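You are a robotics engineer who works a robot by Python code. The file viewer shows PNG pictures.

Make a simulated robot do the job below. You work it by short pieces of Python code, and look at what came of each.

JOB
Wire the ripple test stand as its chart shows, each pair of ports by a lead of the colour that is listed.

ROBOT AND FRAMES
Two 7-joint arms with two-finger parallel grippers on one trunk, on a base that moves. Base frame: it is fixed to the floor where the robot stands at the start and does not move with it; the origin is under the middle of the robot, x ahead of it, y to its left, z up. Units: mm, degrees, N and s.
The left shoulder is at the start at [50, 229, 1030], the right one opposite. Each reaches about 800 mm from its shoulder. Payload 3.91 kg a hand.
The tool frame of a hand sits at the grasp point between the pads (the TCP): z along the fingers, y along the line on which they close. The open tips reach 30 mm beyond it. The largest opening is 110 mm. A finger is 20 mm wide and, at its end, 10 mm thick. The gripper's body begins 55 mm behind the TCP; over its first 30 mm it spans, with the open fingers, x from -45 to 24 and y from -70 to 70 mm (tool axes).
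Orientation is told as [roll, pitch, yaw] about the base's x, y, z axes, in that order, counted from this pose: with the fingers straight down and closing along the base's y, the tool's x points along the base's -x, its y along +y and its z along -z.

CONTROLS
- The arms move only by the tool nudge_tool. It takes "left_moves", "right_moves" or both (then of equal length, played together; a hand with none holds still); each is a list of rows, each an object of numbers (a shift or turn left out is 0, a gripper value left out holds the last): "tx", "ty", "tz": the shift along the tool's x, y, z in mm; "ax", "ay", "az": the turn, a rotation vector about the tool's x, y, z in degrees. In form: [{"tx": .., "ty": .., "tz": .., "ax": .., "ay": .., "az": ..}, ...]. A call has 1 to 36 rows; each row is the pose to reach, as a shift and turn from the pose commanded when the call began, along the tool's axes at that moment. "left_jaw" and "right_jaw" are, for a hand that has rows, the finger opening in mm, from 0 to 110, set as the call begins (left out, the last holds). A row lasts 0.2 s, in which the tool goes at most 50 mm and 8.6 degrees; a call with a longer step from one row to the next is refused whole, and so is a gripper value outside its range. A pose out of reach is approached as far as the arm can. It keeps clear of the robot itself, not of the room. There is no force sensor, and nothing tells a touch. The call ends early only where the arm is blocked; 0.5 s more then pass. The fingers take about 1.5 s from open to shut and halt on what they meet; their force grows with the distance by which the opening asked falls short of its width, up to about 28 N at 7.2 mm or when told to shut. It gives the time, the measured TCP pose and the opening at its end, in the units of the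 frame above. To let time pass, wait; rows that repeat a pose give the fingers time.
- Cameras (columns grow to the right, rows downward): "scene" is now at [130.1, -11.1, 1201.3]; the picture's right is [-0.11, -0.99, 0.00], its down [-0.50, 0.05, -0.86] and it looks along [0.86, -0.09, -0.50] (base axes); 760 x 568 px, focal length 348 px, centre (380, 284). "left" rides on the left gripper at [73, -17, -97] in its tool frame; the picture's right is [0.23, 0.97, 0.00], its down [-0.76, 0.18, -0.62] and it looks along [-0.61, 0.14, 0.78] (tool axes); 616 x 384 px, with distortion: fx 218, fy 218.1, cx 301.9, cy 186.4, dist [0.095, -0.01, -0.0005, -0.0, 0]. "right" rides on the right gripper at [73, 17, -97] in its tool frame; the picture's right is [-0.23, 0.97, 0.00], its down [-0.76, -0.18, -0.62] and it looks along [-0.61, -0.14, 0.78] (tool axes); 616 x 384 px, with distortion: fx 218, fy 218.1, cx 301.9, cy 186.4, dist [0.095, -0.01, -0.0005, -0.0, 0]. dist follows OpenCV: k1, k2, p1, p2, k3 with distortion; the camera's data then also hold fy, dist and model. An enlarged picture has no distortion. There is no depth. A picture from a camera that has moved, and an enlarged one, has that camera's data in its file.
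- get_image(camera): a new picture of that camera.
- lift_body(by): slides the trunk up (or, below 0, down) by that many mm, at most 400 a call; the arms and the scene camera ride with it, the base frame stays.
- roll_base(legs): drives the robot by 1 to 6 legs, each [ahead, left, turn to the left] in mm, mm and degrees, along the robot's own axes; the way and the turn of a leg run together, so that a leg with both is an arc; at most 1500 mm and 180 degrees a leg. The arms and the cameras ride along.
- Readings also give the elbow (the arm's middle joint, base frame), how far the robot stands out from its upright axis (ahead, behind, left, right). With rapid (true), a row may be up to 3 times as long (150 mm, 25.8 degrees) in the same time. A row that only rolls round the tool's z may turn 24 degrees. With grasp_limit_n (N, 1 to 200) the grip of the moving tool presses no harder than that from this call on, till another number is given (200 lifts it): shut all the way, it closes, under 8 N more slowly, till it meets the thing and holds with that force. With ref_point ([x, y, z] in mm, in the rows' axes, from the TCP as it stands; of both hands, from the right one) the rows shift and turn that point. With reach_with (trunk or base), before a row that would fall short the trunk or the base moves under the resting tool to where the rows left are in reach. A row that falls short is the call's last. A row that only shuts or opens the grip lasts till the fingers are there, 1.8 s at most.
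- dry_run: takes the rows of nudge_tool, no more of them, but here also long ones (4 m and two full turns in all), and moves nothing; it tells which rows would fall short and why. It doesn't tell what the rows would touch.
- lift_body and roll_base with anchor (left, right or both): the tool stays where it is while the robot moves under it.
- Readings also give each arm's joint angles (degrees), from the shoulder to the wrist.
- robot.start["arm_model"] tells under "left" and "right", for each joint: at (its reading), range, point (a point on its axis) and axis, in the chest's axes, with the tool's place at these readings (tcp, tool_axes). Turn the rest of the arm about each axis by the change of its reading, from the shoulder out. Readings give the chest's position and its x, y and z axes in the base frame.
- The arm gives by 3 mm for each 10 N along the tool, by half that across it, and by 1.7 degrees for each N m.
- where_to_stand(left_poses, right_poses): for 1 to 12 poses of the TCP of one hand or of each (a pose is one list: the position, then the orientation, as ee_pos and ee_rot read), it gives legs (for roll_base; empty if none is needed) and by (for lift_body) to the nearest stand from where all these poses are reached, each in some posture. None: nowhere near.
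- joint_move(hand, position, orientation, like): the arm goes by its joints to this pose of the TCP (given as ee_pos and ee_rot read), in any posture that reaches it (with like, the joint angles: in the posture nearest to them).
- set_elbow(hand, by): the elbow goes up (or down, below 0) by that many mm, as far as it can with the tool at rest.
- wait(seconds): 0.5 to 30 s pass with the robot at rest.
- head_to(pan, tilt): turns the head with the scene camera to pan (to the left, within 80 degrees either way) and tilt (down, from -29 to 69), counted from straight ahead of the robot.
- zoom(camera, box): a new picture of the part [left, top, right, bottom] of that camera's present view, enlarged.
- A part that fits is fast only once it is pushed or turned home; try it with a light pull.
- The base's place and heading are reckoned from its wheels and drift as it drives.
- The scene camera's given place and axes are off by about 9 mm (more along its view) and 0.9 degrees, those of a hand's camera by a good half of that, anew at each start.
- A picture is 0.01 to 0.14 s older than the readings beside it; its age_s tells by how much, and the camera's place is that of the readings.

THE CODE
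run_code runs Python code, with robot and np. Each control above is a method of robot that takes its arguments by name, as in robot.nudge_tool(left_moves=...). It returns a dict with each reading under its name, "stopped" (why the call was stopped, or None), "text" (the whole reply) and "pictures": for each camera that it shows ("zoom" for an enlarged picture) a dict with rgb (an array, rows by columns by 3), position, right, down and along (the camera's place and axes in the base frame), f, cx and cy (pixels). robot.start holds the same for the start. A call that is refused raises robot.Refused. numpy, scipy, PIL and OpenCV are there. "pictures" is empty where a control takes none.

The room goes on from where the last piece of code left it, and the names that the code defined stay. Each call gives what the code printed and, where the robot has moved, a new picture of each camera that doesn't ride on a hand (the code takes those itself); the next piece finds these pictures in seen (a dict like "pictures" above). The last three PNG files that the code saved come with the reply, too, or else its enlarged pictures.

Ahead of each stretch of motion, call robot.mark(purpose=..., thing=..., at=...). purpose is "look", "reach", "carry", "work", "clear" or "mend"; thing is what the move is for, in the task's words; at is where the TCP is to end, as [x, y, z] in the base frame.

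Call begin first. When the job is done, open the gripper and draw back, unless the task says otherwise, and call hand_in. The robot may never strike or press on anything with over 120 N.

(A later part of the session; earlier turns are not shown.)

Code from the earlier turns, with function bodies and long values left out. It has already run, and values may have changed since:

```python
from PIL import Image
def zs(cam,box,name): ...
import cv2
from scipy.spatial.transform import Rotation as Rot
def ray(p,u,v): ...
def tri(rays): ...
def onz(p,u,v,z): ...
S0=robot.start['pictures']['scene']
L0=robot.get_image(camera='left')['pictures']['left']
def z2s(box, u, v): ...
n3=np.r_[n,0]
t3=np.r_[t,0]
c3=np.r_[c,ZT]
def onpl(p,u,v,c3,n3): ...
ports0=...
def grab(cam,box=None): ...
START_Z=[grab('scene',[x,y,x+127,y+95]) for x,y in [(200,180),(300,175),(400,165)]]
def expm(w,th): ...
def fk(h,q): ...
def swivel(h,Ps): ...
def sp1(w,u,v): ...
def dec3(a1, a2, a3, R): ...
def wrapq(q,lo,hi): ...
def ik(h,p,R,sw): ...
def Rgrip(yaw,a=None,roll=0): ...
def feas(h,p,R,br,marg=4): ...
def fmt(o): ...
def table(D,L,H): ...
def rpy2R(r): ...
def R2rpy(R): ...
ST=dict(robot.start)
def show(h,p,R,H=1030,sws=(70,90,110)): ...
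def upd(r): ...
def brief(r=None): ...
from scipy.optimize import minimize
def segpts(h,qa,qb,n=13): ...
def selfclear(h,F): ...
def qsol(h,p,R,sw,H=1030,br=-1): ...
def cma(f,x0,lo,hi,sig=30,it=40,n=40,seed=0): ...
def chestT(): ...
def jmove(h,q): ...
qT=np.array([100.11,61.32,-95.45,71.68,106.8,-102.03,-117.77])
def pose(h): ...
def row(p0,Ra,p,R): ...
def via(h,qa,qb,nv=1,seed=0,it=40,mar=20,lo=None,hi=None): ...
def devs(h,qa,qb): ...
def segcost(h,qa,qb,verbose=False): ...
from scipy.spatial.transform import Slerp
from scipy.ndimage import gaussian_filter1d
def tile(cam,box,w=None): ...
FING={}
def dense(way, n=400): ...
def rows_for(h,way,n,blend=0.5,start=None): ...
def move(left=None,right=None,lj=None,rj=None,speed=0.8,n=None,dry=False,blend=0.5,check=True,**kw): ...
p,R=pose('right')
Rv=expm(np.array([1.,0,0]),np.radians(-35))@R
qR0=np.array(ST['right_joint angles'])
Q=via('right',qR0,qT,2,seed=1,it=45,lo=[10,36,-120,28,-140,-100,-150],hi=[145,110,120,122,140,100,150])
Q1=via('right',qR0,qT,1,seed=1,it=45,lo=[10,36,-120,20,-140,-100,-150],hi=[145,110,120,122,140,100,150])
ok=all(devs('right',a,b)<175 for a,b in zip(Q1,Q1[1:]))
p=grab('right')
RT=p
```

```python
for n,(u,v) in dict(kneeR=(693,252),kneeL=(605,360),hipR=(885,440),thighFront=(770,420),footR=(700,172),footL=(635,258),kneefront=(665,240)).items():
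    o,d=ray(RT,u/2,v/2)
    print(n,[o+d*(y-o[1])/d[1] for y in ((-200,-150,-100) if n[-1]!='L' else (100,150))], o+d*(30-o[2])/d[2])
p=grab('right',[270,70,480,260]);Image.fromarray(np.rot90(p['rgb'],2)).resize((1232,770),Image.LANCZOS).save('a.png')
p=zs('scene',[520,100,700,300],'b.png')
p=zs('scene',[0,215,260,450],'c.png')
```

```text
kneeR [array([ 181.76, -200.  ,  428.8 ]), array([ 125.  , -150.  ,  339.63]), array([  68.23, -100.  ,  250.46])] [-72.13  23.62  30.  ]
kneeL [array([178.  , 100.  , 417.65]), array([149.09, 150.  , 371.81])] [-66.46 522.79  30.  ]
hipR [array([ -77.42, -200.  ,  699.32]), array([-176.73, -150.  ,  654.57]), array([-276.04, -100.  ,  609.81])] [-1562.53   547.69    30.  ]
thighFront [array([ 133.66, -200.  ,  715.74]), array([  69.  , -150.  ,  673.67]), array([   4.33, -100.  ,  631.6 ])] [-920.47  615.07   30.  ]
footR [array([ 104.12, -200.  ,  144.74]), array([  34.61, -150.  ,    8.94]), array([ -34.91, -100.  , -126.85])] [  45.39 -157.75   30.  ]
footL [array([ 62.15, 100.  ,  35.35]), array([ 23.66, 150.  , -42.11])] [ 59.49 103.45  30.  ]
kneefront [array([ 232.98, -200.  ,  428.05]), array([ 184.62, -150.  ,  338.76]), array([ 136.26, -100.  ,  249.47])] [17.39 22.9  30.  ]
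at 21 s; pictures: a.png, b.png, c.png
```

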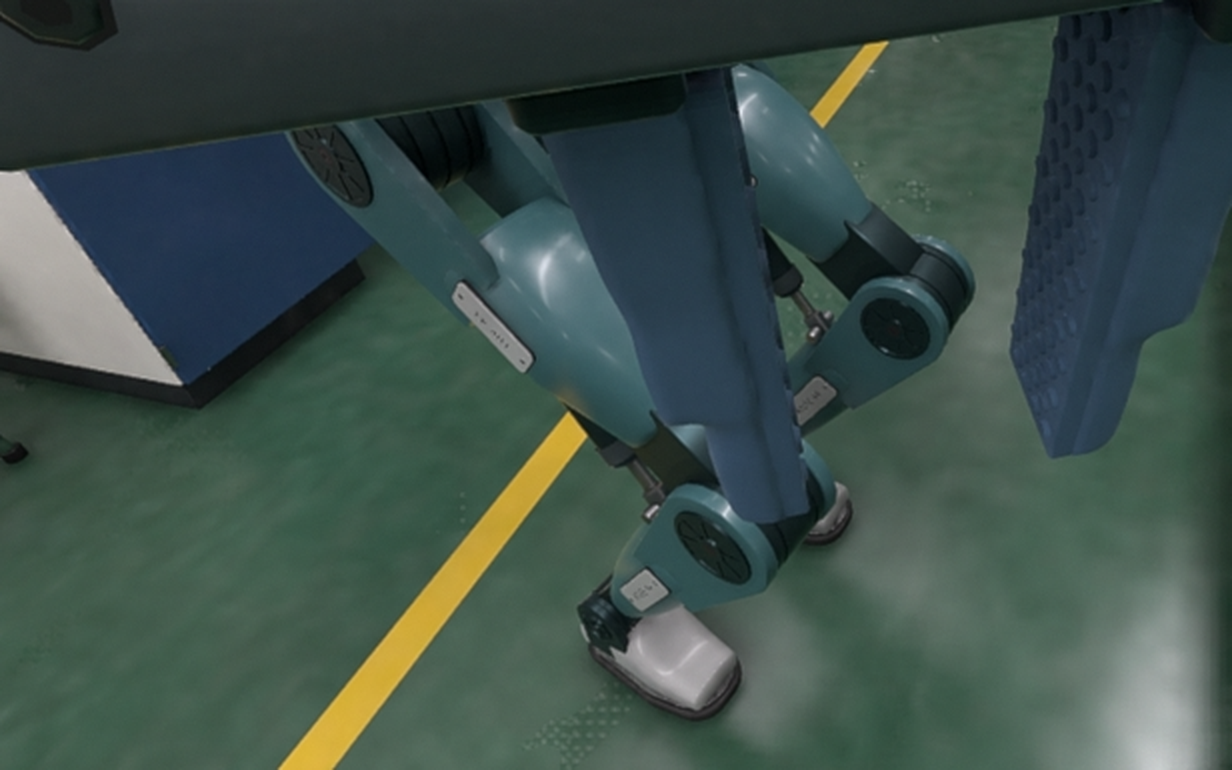

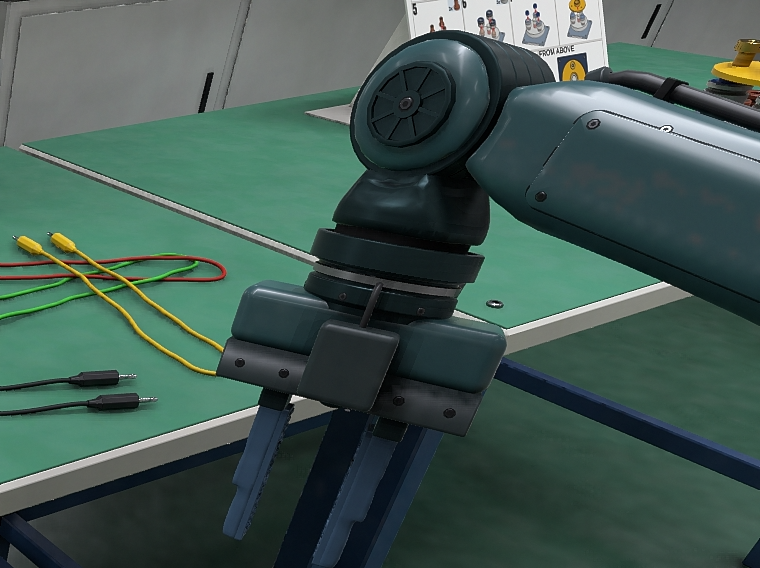

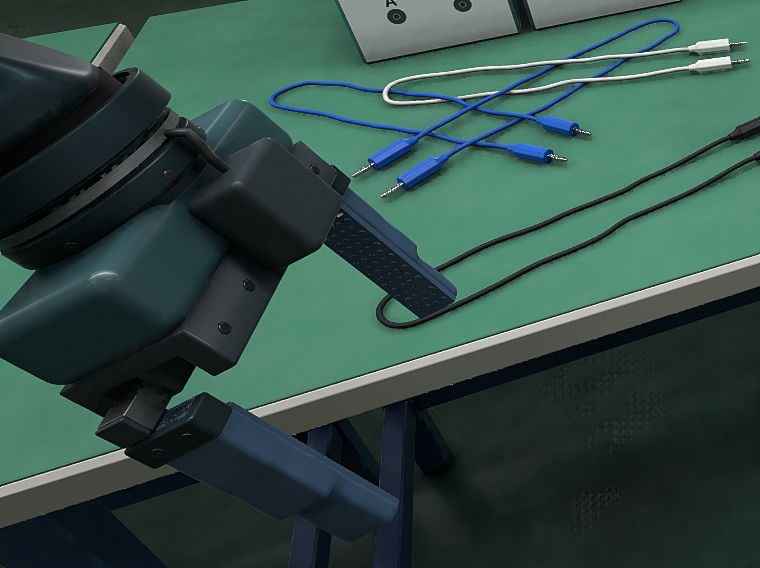

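```python
S3=grab('scene');L3=grab('left')
def Rcam(p): return np.c_[p['right'],p['down'],p['along']]
for h,p in (('left',L3),('right',RT)):
    t,R=pose(h);print(h,R.T@(p['position']-t));print((R.T@Rcam(p)).T.round(4).tolist())
t,R=np.array(robot.start['left_ee_pos']),rpy2R(robot.start['left_ee_rot']);print(R.T@(L0['position']-t),(R.T@Rcam(L0)).T.round(4).tolist())
Image.fromarray(L3['rgb']).resize((1232,768),Image.LANCZOS).save('left.png')
RZ=grab('right',[0,150,160,330]);Image.fromarray(RZ['rgb']).resize((RZ['rgb'].shape[1]*2,RZ['rgb'].shape[0]*2),Image.LANCZOS).save('b.png')
for z in (755,765,775):
    for u,v in [(2,190),(305,552)]:
        X=onz(RT,u/2,v/2,z);print(z,X,'depth %.0f lat %.0f'%((X-c3)@n3,(X-c3)@t3))
```

```text
left [ 72.58 -16.27 -97.63]
[[0.226, 0.9741, 0.0029], [-0.7621, 0.1786, -0.6224], [-0.6068, 0.1384, 0.7827]]
right [ 72.18  17.24 -96.05]
[[-0.2263, 0.974, -0.0003], [-0.7621, -0.1773, -0.6228], [-0.6067, -0.1408, 0.7824]]
[ 73.06 -17.15 -96.1 ] [[0.2248, 0.9744, -0.0001], [-0.7618, 0.1756, -0.6235], [-0.6075, 0.1403, 0.7818]]
755 [ 701.64 -269.51  755.  ] depth -469 lat 25
755 [588.96 304.11 755.  ] depth -446 lat 609
765 [ 693.62 -280.35  765.  ] depth -479 lat 16
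765 [586.13 266.85 765.  ] depth -457 lat 573
775 [ 685.6  -291.18  775.  ] depth -490 lat 7
775 [583.3  229.58 775.  ] depth -469 lat 538
at 21 s; pictures: left.png, b.png
```

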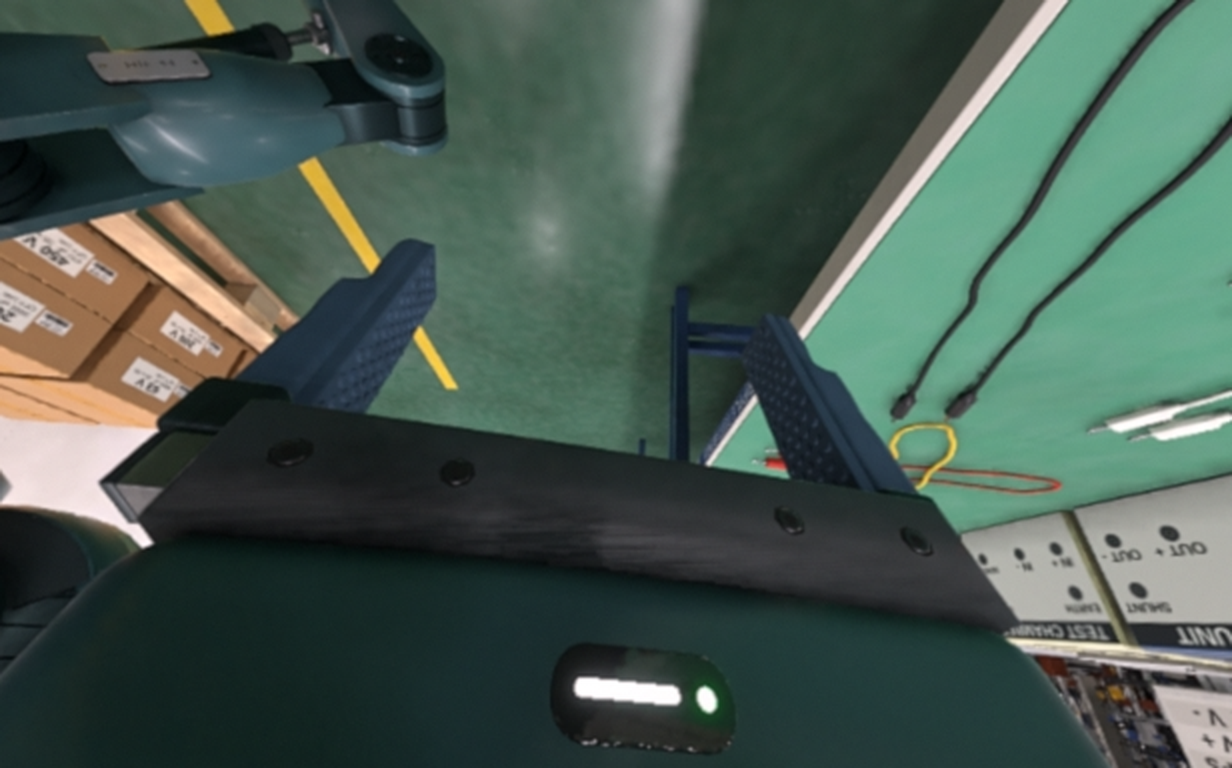

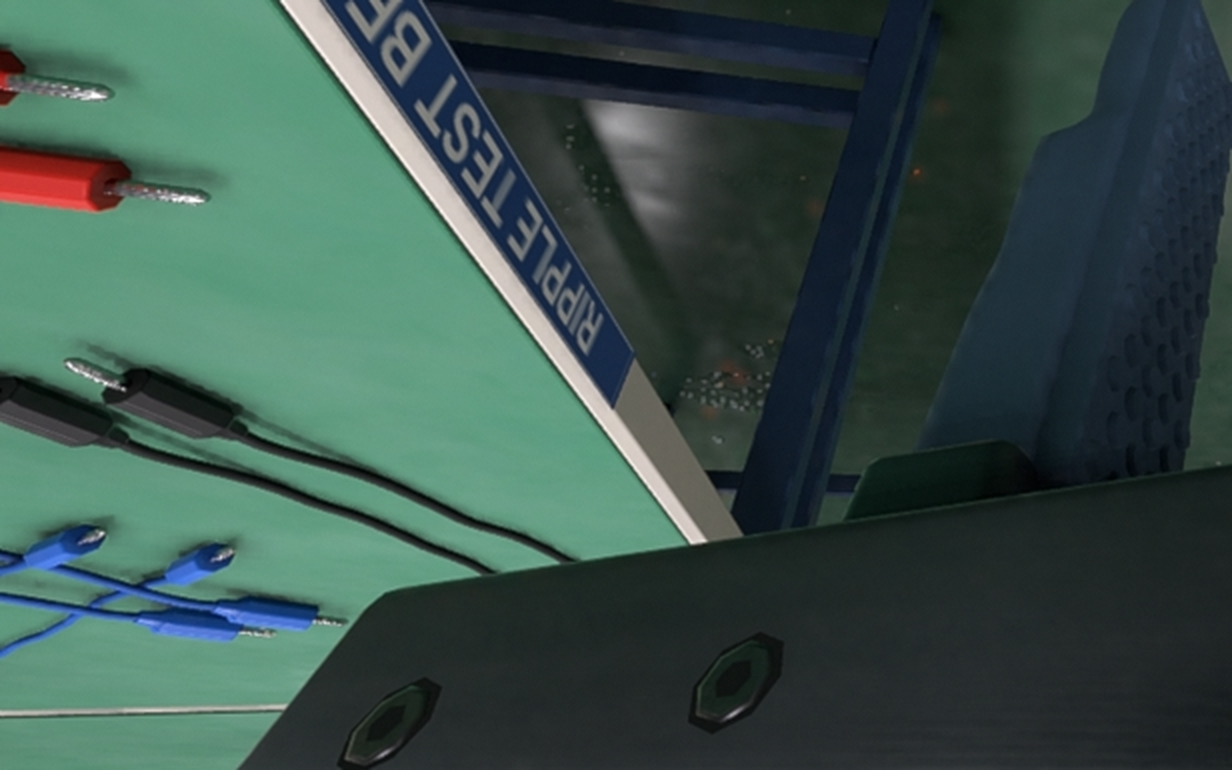

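```python
def walk_to(x,y,hd):
    bx,by,bh=ST['robot x, y, heading'];th=np.radians(hd-bh)
    d=Rot.from_euler('z',-bh,degrees=True).as_matrix()[:2,:2]@np.array([x-bx,y-by])
    v=Rot.from_euler('z',-th/2).as_matrix()[:2,:2]@d*(1 if abs(th)<1e-6 else (th/2)/np.sin(th/2))
    r=upd(robot.roll_base(legs=[[float(v[0]),float(v[1]),float(np.degrees(th))]]))
    print('walk',v,'->',r['robot x, y, heading'],r['stopped']);return r
robot.mark(purpose='reach',thing='red lead',at=[1055,-650,950])
upd(robot.lift_body(by=45))
r=walk_to(496,-340,12.3)
brief()
```

```text
walk [ 457.84 -396.11] -> [512.0, -348.4, 11.7] None
left [889.6, -119.7, 978.3] [0.0, -22.0, -78.3] w 110.1 q [103.4, 53.2, -92.4, 111.4, 112.2, -76.2, -32.3] el [660.0, 156.1, 1125.2]
right [1062.3, -664.9, 943.0] [0.0, -14.8, 141.3] w 33.6 q [94.8, 61.7, -88.3, 72.1, 103.8, -103.3, -117.0] el [817.5, -788.5, 1095.1]
t 26.2 base [512.0, -348.4, 11.7] chest [509.5, -349.4, 1079.2] head [-14.1, 35.9] out [556.0, 295.0, 527.0, 550.0]
at 26 s; pictures: scene
```

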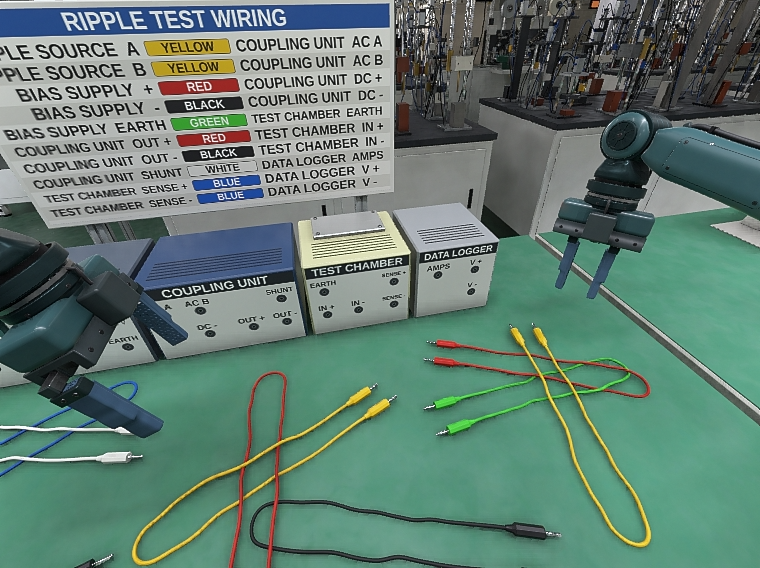

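```python
def save(name,ims,cols=2,scale=1,rot=False):
    ims=[(x['rgb'] if isinstance(x,dict) else x) for x in ims]
    if rot: ims=[np.ascontiguousarray(np.rot90(x,2)) for x in ims]
    H=max(x.shape[0] for x in ims);W=max(x.shape[1] for x in ims);rows=(len(ims)+cols-1)//cols;cols=min(cols,len(ims))
    M=np.zeros((H*rows,W*cols,3),np.uint8)
    for i,x in enumerate(ims): M[(i//cols)*H:(i//cols)*H+x.shape[0],(i%cols)*W:(i%cols)*W+x.shape[1]]=x
    im=Image.fromarray(M)
    if scale!=1: im=im.resize((int(im.width*scale),int(im.height*scale)),Image.LANCZOS)
    im.save(name)
p=grab('scene',[300,260,426,354]);save('a.png',[p])
save('b.png',[grab('left'),grab('right')])
```

```text
at 26 s; pictures: a.png, b.png
```

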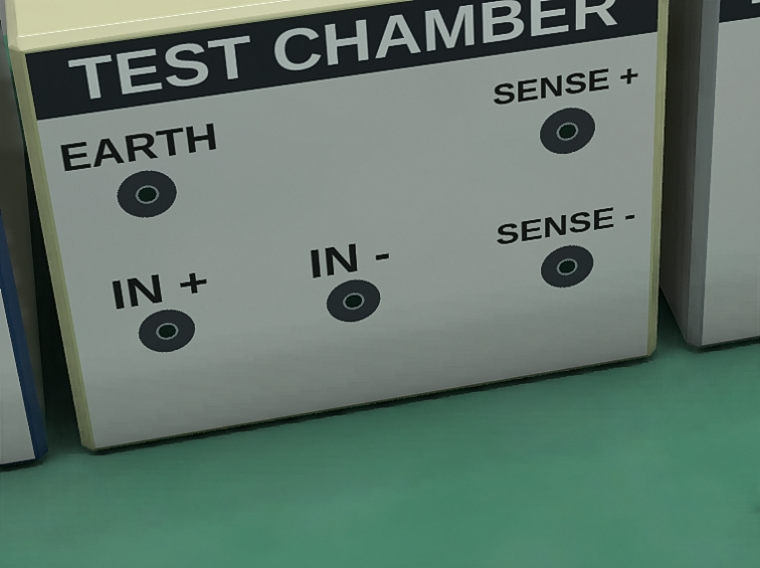

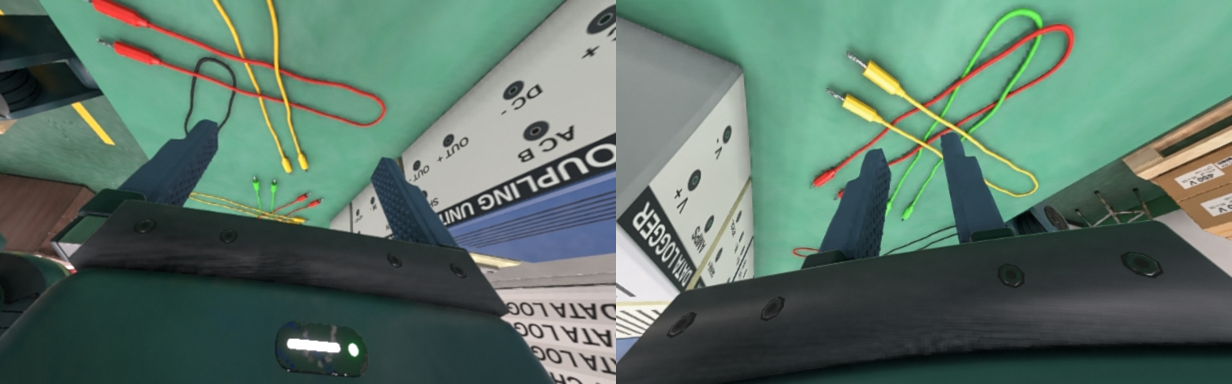

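```python
from scipy.optimize import least_squares
from scipy.ndimage import map_coordinates
def T(R,t):
    M=np.eye(4);M[:3,:3]=R;M[:3,3]=t;return M
def T6(v): return T(Rot.from_rotvec(np.radians(v[3:6])).as_matrix(),v[:3])
def Tinv(M): return T(M[:3,:3].T,-M[:3,:3].T@M[:3,3])
def ap(M,X): return np.asarray(X,float)@M[:3,:3].T+M[:3,3]
def Trep(p):
    U,_,V=np.linalg.svd(Rcam(p));return T(U@V,p['position'])
# bench frame: x depth (0 at panels), y lateral, z above the top
NAMES=['A','B','Bp','Bm','BE','ACA','ACB','DCp','DCm','OUTp','OUTm','SH','TE','INp','INm','Sp','Sm','AMPS','Vp','Vm']
UP={'ACA','ACB','SH','TE','Sp','AMPS','Vp'}
SOCK={}
for k in NAMES:
    b,u,v=ports0[k];X=onpl(S0,*z2s(b,u,v),c3,n3);SOCK[k]=np.array([0,(X-c3)@t3,100. if k in UP else 45.])
DC={c:np.zeros(6) for c in('scene','left','right')}
# epoch pose: bench frame in odometry frame, [x,y,z,rx,ry,rz]
EP={0:np.r_[c3,0,0,13.36],1:np.r_[c3,0,0,13.36]};EPOCH=1
_grab=grab
def grab(cam,box=None):
    p=dict(_grab(cam,box));p['cam']=cam;p['ep']=EPOCH;p['t']=ST['t'];return p
def Tcam(p): return Tinv(T6(EP[p['ep']]))@Trep(p)@T6(DC[p['cam']])
def pix(p,Xc):
    x=Xc[...,0]/Xc[...,2];y=Xc[...,1]/Xc[...,2]
    if p.get('dist') is not None and np.any(p['dist']):
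        k1,k2,p1,p2,k3=p['dist'];r2=x*x+y*y;f=1+k1*r2+k2*r2*r2
        x,y=x*f+2*p1*x*y+p2*(r2+2*x*x),y*f+p1*(r2+2*y*y)+2*p2*x*y
    return np.stack([p['f']*x+p['cx'],p.get('fy',p['f'])*y+p['cy']],-1)
def proj(p,X): return pix(p,ap(Tinv(Tcam(p)),X))
PO=0.5   # pixel centre offset
def sample(img,uv): return map_coordinates(img,[uv[...,1]-PO,uv[...,0]-PO],order=1,mode='constant',cval=np.nan)
def bray(p,u,v):
    o,d=ray(p,u,v);M=Tcam(p)@Tinv(Trep(p));return Tcam(p)[:3,3],M[:3,:3]@d
def onplane(p,u,v,ax,val):
    o,d=bray(p,u,v);return o+d*(val-o[ax])/d[ax]
def zoom_at(cam,X,full=None,z=6):
    full=full or grab(cam);u,v=proj(full,X);H,W=full['rgb'].shape[:2];w,h=W/z,H/z
    if ap(Tinv(Tcam(full)),X)[2]<10 or not(0<u<W and 0<v<H): return None
    x=np.clip(u-w/2,0,W-w);y=np.clip(v-h/2,0,H-h)
    return grab(cam,[x,y,x+w,y+h])
RD=8.3
def find_sock(p,X,srch=20,dbg=None):
    g=p['rgb'].astype(float).mean(2);st=0.25;n=int((srch+11)/st);a=np.arange(-n,n+1)*st
    G=np.stack(np.broadcast_arrays(X[0]+0*a[:,None],X[1]+a[None,:],X[2]+a[:,None]),-1)
    I=sample(g,proj(p,G));bad=np.isnan(I)
    if bad.mean()>0.8: return None
    I=np.where(bad,np.nanmedian(I),I).astype(np.float32)
    m=int(10.5/st);b=np.arange(-m,m+1)*st;r=np.hypot(b[:,None],b[None,:])
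    t=np.where(r<RD,0.3,1.);t[r<3.5]=0.6;t[r<2.9]=0.15;t=cv2.GaussianBlur(t.astype(np.float32),(0,0),1.5)
    C=cv2.matchTemplate(I,t,cv2.TM_CCOEFF_NORMED);i,j=np.unravel_index(C.argmax(),C.shape);sc=C.max()
    c=np.array([X[0],X[1]+a[j+m],X[2]+a[i+m]])
    th=np.linspace(0,2*np.pi,72,endpoint=False);rr=np.arange(6,10.6,0.05)
    for it in range(2):
        G=c+np.stack([0*th[:,None]*rr,np.cos(th)[:,None]*rr,np.sin(th)[:,None]*rr],-1)
        V=sample(g,proj(p,G));ok=~np.isnan(V).any(1);V=np.nan_to_num(V)
        D=gaussian_filter1d(V,4,axis=1,order=1);k=D.argmax(1);s=D.max(1);ok&=(s>0.45*np.percentile(s,80))&(k>2)&(k<len(rr)-3)
        if ok.sum()<30: return None
        A=np.c_[np.ones(72),np.cos(th),np.sin(th)];e=rr[k];w=ok.copy()
        for tol in(1.0,0.5,0.3,0.3):
            if w.sum()<25: return None
            x=np.linalg.lstsq(A[w],e[w],rcond=None)[0];w=ok&(np.abs(A@x-e)<tol)
        c=c+[0,x[1],x[2]]
    if dbg is not None: dbg.append(I)
    uv=proj(p,c);Xc=ap(Tinv(Tcam(p)),c)
    return dict(c=c,xy=Xc[:2]/Xc[2],uv=uv,score=float(sc),rad=float(x[0]),frac=w.mean())
OBS=[]
def addobs(p,k,xy,sig=None):
    OBS.append(dict(ep=p['ep'],cam=p['cam'],T=Trep(p),k=k,xy=np.array(xy),t=p['t'],sig=sig or (0.0004 if p['cam']=='scene' else 0.0006)))
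def look_socks(cam,names=NAMES,srch=20,minscore=0.72,minfrac=0.7,add=True,quiet=False):
    full=grab(cam);res={}
    for k in names:
        d=Tcam(full)[:3,3]-SOCK[k]
        if -d[0]/np.linalg.norm(d)<0.2: continue
        p=zoom_at(cam,SOCK[k],full)
        if p is None: continue
        f=find_sock(p,SOCK[k],srch)
        if f and f['score']>minscore and f['frac']>minfrac:
            res[k]=f;f['p']=p
            if add: addobs(p,k,f['xy'])
    if not quiet: print(cam,'; '.join('%s %.1f %.1f r%.1f'%(k,*(f['c']-SOCK[k])[1:],f['rad']) for k,f in res.items()))
    return res
for p in START_Z: p.update(cam='scene',ep=0,t=0)
seen0=set()
for p in START_Z:
    for k in NAMES:
        uv=proj(p,SOCK[k])
        if k not in seen0 and 30<uv[0]<730 and 30<uv[1]<538:
            f=find_sock(p,SOCK[k],6)
            if f and f['score']>0.7 and f['frac']>0.7: addobs(p,k,f['xy']);seen0.add(k);print(k,'%.1f %.1f r%.1f'%(*(f['c']-SOCK[k])[1:],f['rad']),end='; ')
print()
ims=[]
for cam in('scene','left','right'):
    r=look_socks(cam,srch=24,add=False)
    full=grab(cam);im=full['rgb'].copy()
    for k in NAMES:
        if ap(Tinv(Tcam(full)),SOCK[k])[2]>10: cv2.circle(im,tuple(int(x) for x in np.clip(proj(full,SOCK[k]),-999,999)),3,(255,0,0),1)
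    ims.append(im)
save('a.png',ims[:1]);save('b.png',ims[1:])
```

```text
B -0.4 -0.2 r8.6; Bp -0.8 -0.1 r8.7; Bm -0.3 0.0 r8.7; BE -0.2 0.1 r8.7; ACA -0.4 -0.3 r8.8; ACB -0.2 -0.1 r8.8; DCp -0.6 0.2 r8.9; DCm -0.3 0.2 r8.8; OUTp -0.2 0.3 r8.9; OUTm -1.1 0.4 r8.9; SH -0.6 0.5 r8.9; TE -0.5 0.8 r9.0; INp -0.7 0.5 r9.0; INm -0.4 0.6 r9.0; Sp -0.2 1.3 r9.1; Sm -0.7 0.7 r9.1; AMPS -0.2 1.7 r9.1; Vp -0.1 2.0 r9.2; Vm -0.6 0.9 r9.2; 
scene DCp -24.4 24.7 r9.1; Sm 23.1 17.4 r9.7
left 
right
at 26 s; pictures: a.png, b.png
```

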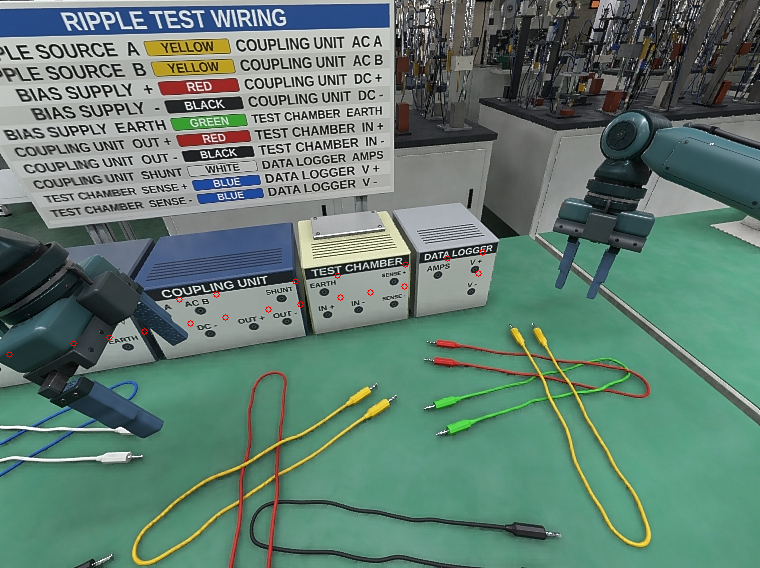

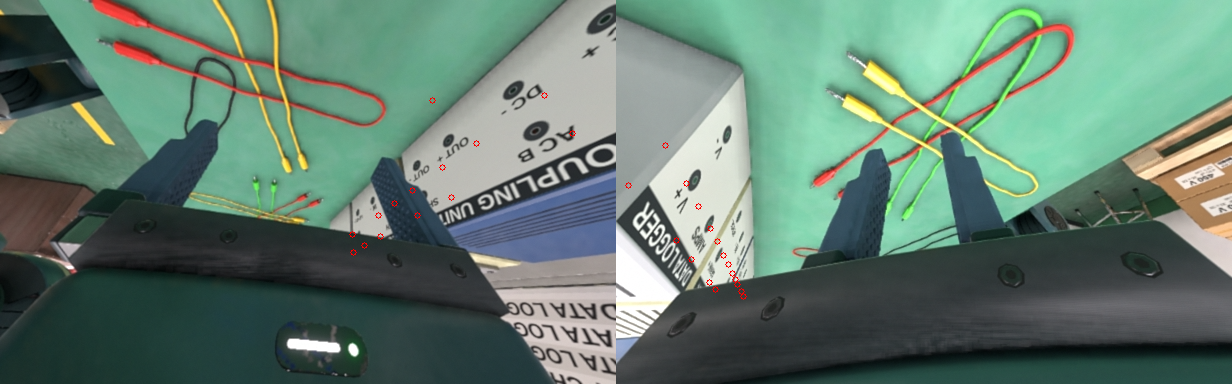

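```python
INST=dict(A=0,B=0,Bp=1,Bm=1,BE=1,ACA=2,ACB=2,DCp=2,DCm=2,OUTp=2,OUTm=2,SH=2,TE=3,INp=3,INm=3,Sp=3,Sm=3,AMPS=4,Vp=4,Vm=4)
PAIRS=[('ACA','DCp'),('ACB','DCm'),('SH','OUTm'),('TE','INp'),('Sp','Sm'),('Vp','Vm')]
EXTRA={}   # other landmarks
HUP=[100.]
def norm_xy(p,u,v):
    o,d=ray(p,u,v);c=Trep(p)[:3,:3].T@d;return c[:2]/c[2]
def bundle(verbose=True,shot=(0.15,0.03)):
    from scipy.sparse import lil_matrix
    eps=sorted(set(o['ep'] for o in OBS));ex=[k for k in EXTRA if any(o['k']==k for o in OBS)];cams=['scene','left','right']
    shots=sorted(set((o['cam'],o['ep'],o['t']) for o in OBS));keys=NAMES+ex
    io=np.array([[cams.index(o['cam']),eps.index(o['ep']),keys.index(o['k']),shots.index((o['cam'],o['ep'],o['t']))] for o in OBS])
    Ts=np.array([o['T'] for o in OBS]);xy=np.array([o['xy'] for o in OBS]);sg=np.array([o['sig'] for o in OBS])[:,None]
    x0=np.r_[np.concatenate([DC[c] for c in cams]),EP[eps[0]][2],HUP[0],np.concatenate([EP[e][[0,1,5]] for e in eps]),np.concatenate([SOCK[k] for k in NAMES]+[EXTRA[k] for k in ex]),np.zeros(6*len(shots))]
    def un(x):
        i=20;E=x[i:i+3*len(eps)].reshape(-1,3);i+=3*len(eps);L=x[i:i+3*len(keys)].reshape(-1,3);i+=3*len(keys)
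        return x[:18].reshape(3,6),x[18],x[19],E,L,x[i:].reshape(-1,6)
    def TT(V):
        M=np.tile(np.eye(4),(len(V),1,1));M[:,:3,:3]=Rot.from_rotvec(np.radians(V[:,3:])).as_matrix();M[:,:3,3]=V[:,:3];return M
    def rep(x):
        D,z,hu,E,L,Sx=un(x)
        Te=TT(np.c_[E[:,:2],np.full(len(E),z),np.zeros((len(E),2)),E[:,2]]);Tc=Ts@TT(Sx)[io[:,3]]@TT(D)[io[:,0]]
        Xo=np.einsum('nij,nj->ni',Te[io[:,1]],np.c_[L[io[:,2]],np.ones(len(io))])[:,:3]
        Xc=np.einsum('nji,nj->ni',Tc[:,:3,:3],Xo-Tc[:,:3,3]);return (Xc[:,:2]/Xc[:,2:]-xy)/sg,Xc[:,2]
    up=np.array([k in UP for k in NAMES]);inst=np.array([INST[k] for k in NAMES])
    def f(x):
        D,z,hu,E,L,Sx=un(x);r=rep(x)[0].ravel();r=np.sign(r)*np.sqrt(8*(np.sqrt(1+r*r/4)-1))
        S=L[:20];mean=np.array([S[inst==i,0].mean() for i in range(5)])
        return np.r_[r,(D/np.array([[6,6,9,.6,.6,.6],[3,3,5,.35,.35,.35],[3,3,5,.35,.35,.35]])).ravel(),(S[:,2]-np.where(up,hu,45))/0.1,(S[:,0]-mean[inst])/0.15,mean/1.0,
            [(L[NAMES.index(a),1]-L[NAMES.index(b),1])/0.1 for a,b in PAIRS],(S[NAMES.index('OUTp'),1]-29)/0.01,(Sx/np.array([shot[0]]*3+[shot[1]]*3)).ravel(),(S[:,1]-x0[20+3*len(eps):][:60].reshape(-1,3)[:,1])/100]
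    r=least_squares(f,x0,x_scale='jac',max_nfev=30)
    D,z,hu,E,L,Sx=un(r.x);HUP[0]=hu
    for c,d in zip(cams,D): DC[c]=d.copy()
    for e,v in zip(eps,E): EP[e]=np.r_[v[:2],z,0,0,v[2]]
    for k,v in zip(keys,L): (SOCK if k in SOCK else EXTRA)[k]=v.copy()
    res,dep=rep(r.x)
    for o,a,d in zip(OBS,res,dep): o['res']=np.linalg.norm(a);o['mm']=a*o['sig']*d
    if verbose:
        sd=np.sqrt(np.diag(np.linalg.pinv(r.jac.T@r.jac)))
        for i,c in enumerate(cams): print(c,DC[c],'sd',sd[6*i:6*i+6],'rms',np.sqrt(np.mean(res[io[:,0]==i]**2)).round(2) if (io[:,0]==i).any() else '')
        print('z %.1f+-%.1f hup %.2f'%(z,sd[18],hu),'epoch',EP[eps[-1]],'n',len(OBS),'worst',[(o['cam'],o['k'],round(o['res'],1)) for o in sorted(OBS,key=lambda o:-o['res'])[:4]],'shot max',np.abs(Sx).max(0))
clicks=dict(scene=dict(ACB=(201,311),DCm=(210,334),OUTp=(254,326),OUTm=(287,321),SH=(282,298),TE=(324,292),INp=(328,315),INm=(359,310),Sp=(394,282),Sm=(394,304),AMPS=(438,275),Vp=(474,270),Vm=(471,292),BE=(128,347)),
 left=dict(DCm=(514,90),ACB=(535,131),OUTp=(448,141),OUTm=(417,165),DCp=(603,18)),right=dict(Vm=(111,133),Vp=(78,180),AMPS=(93,224)))
n0=len(OBS)
for cam,d in clicks.items():
    p=grab(cam)
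    for k,(u,v) in d.items(): addobs(p,k,norm_xy(p,u+.5,v+.5),0.004)
bundle()
del OBS[n0:]
for cam in clicks: look_socks(cam,srch=6)
bundle()
print({k:SOCK[k].round(1).tolist() for k in NAMES})
save('a.png',[np.zeros((8,8,3),np.uint8)])
```

```text
scene [  1.9  -10.26   1.3   -0.29  -0.92   0.74] sd [4.09 3.38 4.83 0.21 0.34 0.23] rms 0.22
left [-0.4   2.68 -6.49 -0.08 -0.18  0.21] sd [2.54 2.6  4.18 0.28 0.3  0.32] rms 0.71
right [ 0.93 -3.86 11.4   0.23  0.28  0.12] sd [2.61 2.74 3.89 0.32 0.31 0.32] rms 0.58
z 799.0+-2.7 hup 95.24 epoch [1089.23 -175.29  798.96    0.      0.     10.78] n 41 worst [('left', 'DCm', np.float64(1.4)), ('left', 'DCp', np.float64(1.1)), ('left', 'OUTm', np.float64(1.0)), ('right', 'Vm', np.float64(1.0))] shot max [0.   0.01 0.01 0.01 0.   0.  ]
scene BE -0.2 1.8 r8.0; ACB 0.3 1.3 r8.0; DCm 0.3 1.4 r8.0; OUTp 0.7 1.2 r8.0; OUTm 0.7 1.0 r8.1; SH 0.8 1.0 r8.0; TE 0.9 0.8 r8.1; INp 0.9 0.8 r8.1; INm 1.0 0.6 r8.0; Sp 1.0 0.5 r8.1; Sm 0.9 0.4 r8.1; AMPS 0.8 0.3 r8.1; Vp 0.8 0.1 r8.1; Vm 0.6 -0.0 r8.1
left ACB -0.3 -0.3 r8.0; DCp 0.1 0.5 r8.1; DCm 0.1 -0.0 r8.0; OUTp 0.0 -0.7 r8.0; OUTm -0.3 -1.2 r8.0; INm -0.7 -2.2 r7.9; Sm -1.3 -2.9 r8.0
right Sp -4.2 2.0 r7.8; AMPS -1.5 0.9 r7.9; Vp 0.4 -0.2 r8.0; Vm 0.3 -0.0 r8.0
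scene [ 3.92 -8.41  2.16 -0.18 -0.96  0.8 ] sd [3.12 2.73 4.07 0.12 0.22 0.12] rms 0.08
left [ 0.45  2.65 -6.66 -0.35 -0.29  0.13] sd [2.39 2.45 4.01 0.1  0.2  0.23] rms 0.12
right [ 1.29 -3.26 11.44  0.39  0.46  0.17] sd [2.45 2.62 3.57 0.15 0.21 0.19] rms 0.08
z 798.9+-2.4 hup 95.15 epoch [1089.79 -175.99  798.91    0.      0.     10.51] n 44 worst [('scene', 'Vp', np.float64(0.2)), ('left', 'OUTm', np.float64(0.2)), ('scene', 'ACB', np.float64(0.2)), ('left', 'DCm', np.float64(0.2))] shot max [0.   0.01 0.01 0.01 0.   0.  ]
{'A': [-0.0, 506.7, 45.0], 'B': [-0.0, 409.0, 45.0], 'Bp': [0.0, 324.1, 45.0], 'Bm': [0.0, 273.9, 45.0], 'BE': [0.0, 223.9, 45.0], 'ACA': [-0.0, 154.1, 95.1], 'ACB': [-0.0, 99.1, 95.1], 'DCp': [-0.0, 154.1, 45.0], 'DCm': [-0.0, 99.1, 45.0], 'OUTp': [-0.0, 29.0, 45.0], 'OUTm': [-0.0, -26.1, 45.0], 'SH': [-0.0, -26.1, 95.1], 'TE': [0.0, -96.0, 95.1], 'INp': [0.0, -96.0, 45.0], 'INm': [0.0, -151.1, 45.0], 'Sp': [0.0, -216.2, 95.2], 'Sm': [0.0, -216.2, 45.0], 'AMPS': [0.0, -296.2, 95.2], 'Vp': [0.0, -366.5, 95.1], 'Vm': [0.0, -366.5, 45.0]}
at 26 s; pictures: a.png
```

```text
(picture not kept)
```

```python
def Tb(): return T6(EP[EPOCH])
def base_b():
    x,y,h=ST['robot x, y, heading'];X=ap(Tinv(Tb()),[x,y,0]);return np.array([X[0],X[1],h-EP[EPOCH][5]])
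print('base in bench frame',base_b(),'chest',ap(Tinv(Tb()),ST['chest position']))
Lf=grab('left');Rf=grab('right');Sf=grab('scene')
for u,v in [(55,2),(100,85),(140,145)]: print('edge',onplane(Lf,u,v,2,4))
a=grab('left',[0,0,260,163]);b=grab('right',[205,40,307,104]);c=grab('left',[85,0,187,64]);d=grab('right',[195,75,297,139])
save('a.png',[a,b,c,d])
YZ=[b,d];RZ1=c
save('b.png',[grab('scene',[410,310,536,404])])
```

```text
base in bench frame [-599.54  -64.15    1.19] chest [-602.18  -64.68  280.29]
edge [-426.86   32.57    4.  ]
edge [-438.34  -58.95    4.  ]
edge [-439.69 -182.49    4.  ]
at 26 s; pictures: a.png, b.png
```

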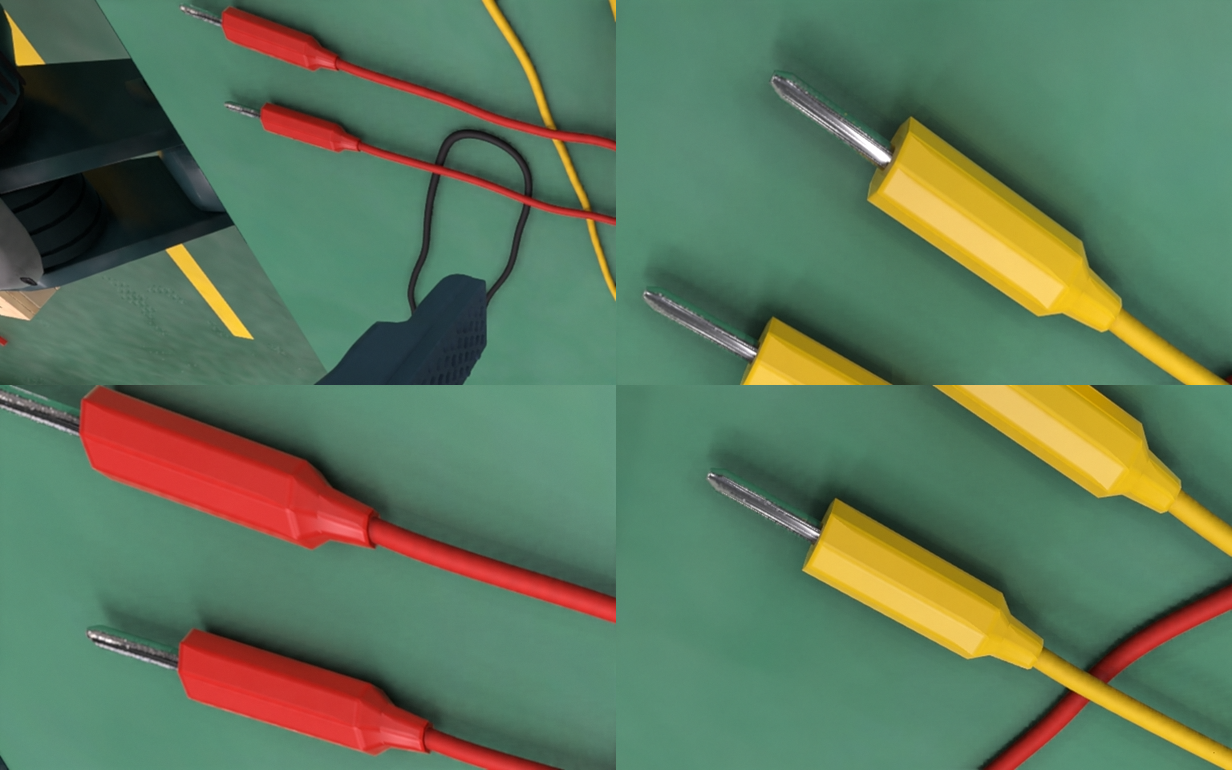

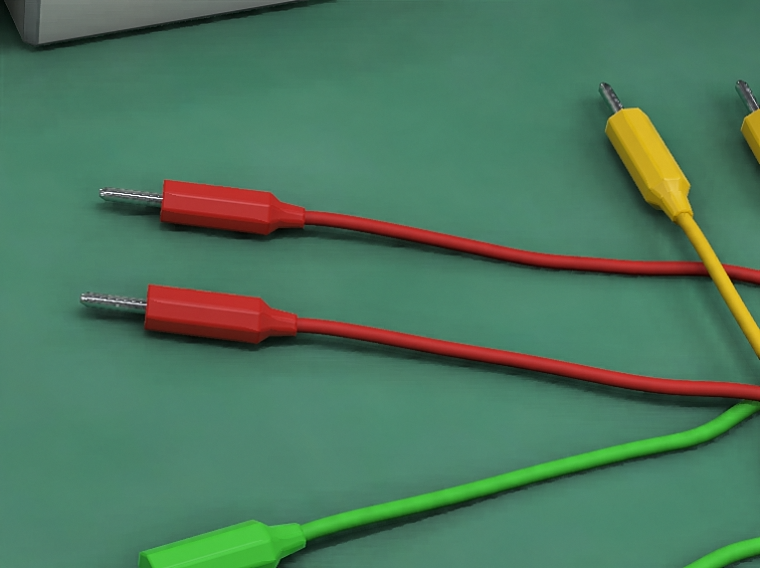

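```python
DIM=dict(D=12.5,Lb=30.,pin=18.,r1=4.3,l1=3.5,r2=3.2,l2=10.5)
def ringp(s,r,n=8):
    a=(np.arange(n)+.5)*2*np.pi/n;return np.c_[np.full(n,s),r*np.cos(a),r*np.sin(a)]
def plug_parts(d=None):
    d=d or DIM;rb=d['D']/2/np.cos(np.pi/8);L=d['Lb']
    return [np.r_[ringp(0,rb),ringp(-L,rb),ringp(-L-d['l1'],d['r1'])],np.r_[ringp(-L-d['l1'],d['r1']),ringp(-L-d['l2'],d['r2'])],np.r_[ringp(0,2),ringp(d['pin']-1.5,2),ringp(d['pin'],0.9)]]
def Tplug(v):  # x,y,z of barrel front centre, yaw, pitch(up+), roll
    v=list(v)+[0]*(6-len(v));return T(Rot.from_euler('ZYX',[v[3],-v[4],v[5]],degrees=True).as_matrix(),v[:3])
def fgmap(rgb,col):
    I=cv2.GaussianBlur(rgb.astype(np.float32),(0,0),0.8);R,G,B=I[...,0],I[...,1],I[...,2];S=R+G+B+20
    if col=='red': s=(R-1.35*G)/S*12
    elif col=='yellow': s=np.minimum(R-1.45*B,G-1.25*B)/S*14
    elif col=='green': s=np.minimum(G-1.75*B,G-1.4*R)/S*14
    elif col=='blue': s=np.minimum((B-1.3*G)/S*12,(B-1.6*R)/S*12)
    elif col=='white': s=np.minimum((R-0.8*G)/S*25,(S-300)/80)
    elif col=='black': s=np.minimum(np.minimum((R-0.76*G)/S*30,(1.35*G-R)/S*20),(340-S)/80)
    return np.clip(s,-1,1)
def polys(p,M,d=None,parts=(0,1),Tc=None):
    A=Tinv(Tcam(p) if Tc is None else Tc)@M;P=plug_parts(d)
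    return [cv2.convexHull(pix(p,ap(A,P[i])).astype(np.float32))[:,0] for i in parts]
def rmask(shape,ps,off):
    m=np.zeros((shape[0]*2,shape[1]*2),np.uint8)
    for q in ps: cv2.fillConvexPoly(m,np.round(((q-off)*2-.5)*16).astype(np.int32),255,cv2.LINE_8,4)
    return cv2.resize(m,(shape[1],shape[0]),interpolation=cv2.INTER_AREA).astype(np.float32)/255
class View:
    def __init__(s,p,col,M,pad=70,occ=None,Tc=None,fg=None):
        s.p=p;s.Tc=Tcam(p) if Tc is None else Tc;q=np.vstack(polys(p,M,Tc=s.Tc));H,W=p['rgb'].shape[:2]
        lo=np.clip(q.min(0)-pad,0,[W-2,H-2]).astype(int);hi=np.clip(q.max(0)+pad,lo+2,[W,H]).astype(int);s.off=lo
        f=fgmap(p['rgb'],col) if fg is None else fg
        if occ is not None: f=f*(1-occ)
        s.f=f[lo[1]:hi[1],lo[0]:hi[0]];s.area=max(rmask(s.f.shape,polys(p,M,Tc=s.Tc),lo).sum(),200)
    def score(s,M,d=None): return float((rmask(s.f.shape,polys(s.p,M,d,Tc=s.Tc),s.off)*s.f).sum()/s.area)
def nm(f,x0,step,rounds=2,xtol=0.01):
    x=np.array(x0,float);step=np.array(step,float)
    for i in range(rounds):
        r=minimize(f,x,method='Nelder-Mead',options=dict(initial_simplex=np.vstack([x,x+np.diag(step)*(-1)**i]),xatol=xtol,fatol=1e-4,maxfev=120*len(x)));x=r.x;step=step*0.4
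    return x,r.fun
def fit_plug(ps,col,v0,free=(0,1,3),step=(3,3,2,5,3,5),occs=None):
    v0=np.array(list(v0)+[0]*(6-len(v0)),float);free=list(free)
    V=[View(p,col,Tplug(v0),occ=None if occs is None else occs[i]) for i,p in enumerate(ps)]
    def mk(x): v=v0.copy();v[free]=x;return v
    x,f=nm(lambda x:-sum(w.score(Tplug(mk(x))) for w in V)/len(V),v0[free],np.array(step)[free],3)
    return mk(x),-f
def overlay(p,Ms,d=None,Tc=None,col=(255,0,255)):
    im=p['rgb'].copy()
    for M in Ms:
        for q in polys(p,M,d,(0,1,2),Tc): cv2.polylines(im,[np.round((q-.5)*16).astype(np.int32)],True,col,1,cv2.LINE_AA,4)
    return im
ZTAB=4.5
def from_clicks(p,tail,front):
    a=onplane(p,*tail,2,ZTAB+6.3);b=onplane(p,*front,2,ZTAB+6.3);return np.r_[b,np.degrees(np.arctan2(*(b-a)[1::-1])),0,0]
PL=dict(r2a=('red',from_clicks(Sf,(460,346),(437,343))),r2b=('red',from_clicks(Sf,(459,364),(434,361))),ga=('green',from_clicks(Sf,(459,398),(434,405))),gb=('green',from_clicks(Sf,(472,422),(447,430))),
 y2a=('yellow',from_clicks(Sf,(523,346),(513,330))),y2b=('yellow',from_clicks(Sf,(547,345),(536,329))),y1a=('yellow',from_clicks(Sf,(348,402),(370,389))),y1b=('yellow',from_clicks(Sf,(366,416),(388,402))),k2a=('black',from_clicks(Sf,(505,528),(546,533))),w2=('white',from_clicks(Sf,(96,458),(130,457))))
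SV={};ims=[]
for k,(col,v) in PL.items():
    p=zoom_at('scene',ap(Tplug(v),[-12,0,0]),Sf);v,sc=fit_plug([p],col,v);PL[k]=(col,v);SV[k]=p;print(k,v,'%.2f'%sc)
    ims.append(overlay(p,[Tplug(v)])[184:384,230:530])
save('a.png',ims,cols=4)
```

```text
r2a [ -79.92 -271.3    10.8    66.21    0.      0.  ] 0.90
r2b [-115.88 -253.61   10.8    66.33    0.      0.  ] 0.88
ga [-196.02 -225.67   10.8    94.21    0.      0.  ] 0.89
gb [-236.3  -230.03   10.8    96.86    0.      0.  ] 0.87
y2a [ -82.95 -414.22   10.8    -6.04    0.      0.  ] 0.89
y2b [ -92.6  -453.07   10.8   -11.17    0.      0.  ] 0.91
y1a [-147.11 -138.65   10.8   -63.21    0.      0.  ] 0.94
y1b [-174.45 -160.71   10.8   -65.75    0.      0.  ] 0.93
k2a [-368.4  -285.01   10.8  -109.97    0.      0.  ] 0.46
w2 [-175.12  181.02   10.8  -101.64    0.      0.  ] 0.71
at 26 s; pictures: a.png
```

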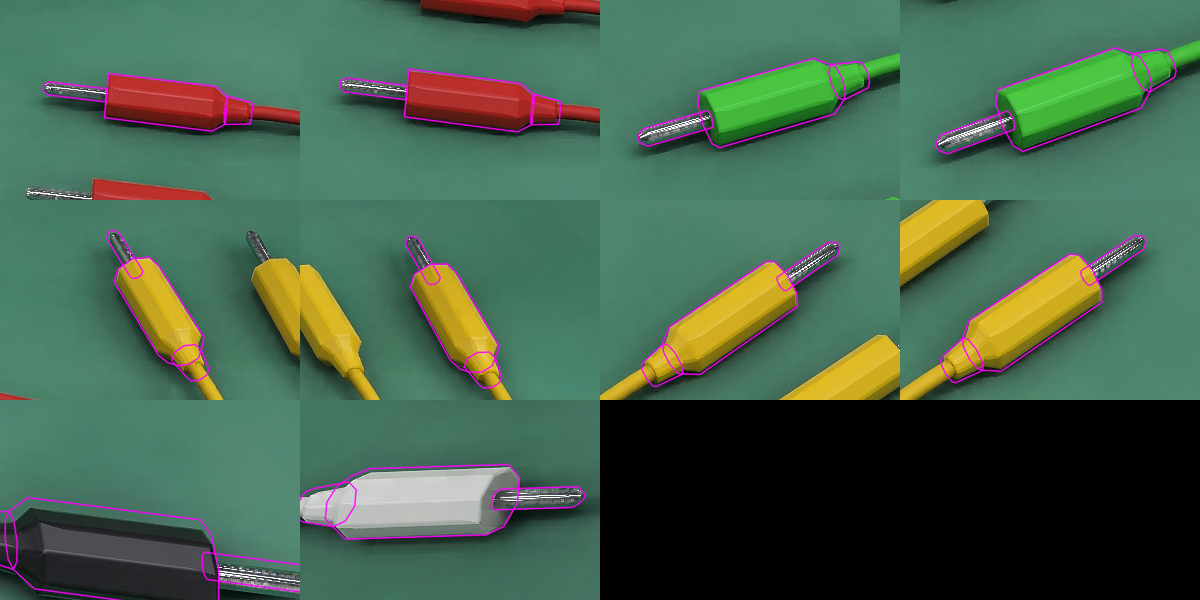

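```python
HV={}
for cam,full,ks in(('right',Rf,['y2a','y2b']),('left',Lf,['y1a','y1b','ga','gb','r2a','r2b'])):
    for k in ks:
        col,v=PL[k];p=zoom_at(cam,ap(Tplug(v),[-15,0,0]),full);HV[k]=p
ims=[];HF={}
for k,p in HV.items():
    col,v=PL[k];w,sc=fit_plug([p],col,v);HF[k]=w;print(k,p['cam'],w-v,'%.2f'%sc);ims.append(overlay(p,[Tplug(w)])[60:324,150:466])
save('a.png',ims,cols=4)
# size
keys=['D','Lb','r1','l1','r2','l2']
items=[(View(SV[k],PL[k][0],Tplug(PL[k][1])),PL[k][1]) for k in('r2b','ga','y1a')]+[(View(HV[k],'yellow',Tplug(HF[k])),HF[k]) for k in('y2a','y2b')]
for w,v in items:
    def f(x):
        d=dict(DIM);d.update(zip(keys,x[3:]));u=v.copy();u[[0,1,3]]=x[:3];return -w.score(Tplug(u),d)
    x,s=nm(f,np.r_[v[[0,1,3]],[DIM[k] for k in keys]],[.5,.5,1,.5,1,.4,.6,.4,.6],3);print(x[3:],-s)
p=SV['k2a'];print([p['rgb'][v,u] for u,v in[(380,340),(380,325),(380,365),(380,290),(380,250),(380,395)]])
```

```text
y2a right [ 4.09 -6.91  0.   -3.43  0.    0.  ] 0.96
y2b right [ 4.68 -5.96  0.    0.64  0.    0.  ] 0.94
y1a left [ 2.34  6.22  0.   -0.61  0.    0.  ] 0.94
y1b left [ 2.74  6.84  0.   -0.38  0.    0.  ] 0.96
ga left [ 3.51  6.55  0.   -0.71  0.    0.  ] 0.75
gb left [ 4.02  6.94  0.   -0.4   0.    0.  ] 0.73
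r2a left [1.   7.15 0.   2.21 0.   0.  ] 0.79
r2b left [1.12 7.13 0.   2.61 0.   0.  ] 0.81
[11.9  31.43  4.07 -3.88  1.39 27.43] 1.0253543853759766
[12.15 30.46  3.15  0.32  1.83 29.7 ] 1.022839903831482
[ 12.19  30.58   6.31 -15.78  -0.44  34.89] 1.0771827697753906
[12.08 29.5   3.23  4.81  2.   27.51] 1.0122954845428467
[11.97 29.92  4.41 -7.04  1.39 29.08] 0.9889981150627136
[array([79, 79, 84], dtype=uint8), array([79, 79, 84], dtype=uint8), array([38, 38, 41], dtype=uint8), array([ 73, 119, 102], dtype=uint8), array([ 76, 130, 109], dtype=uint8), array([ 8, 22, 17], dtype=uint8)]
at 26 s; pictures: a.png
```

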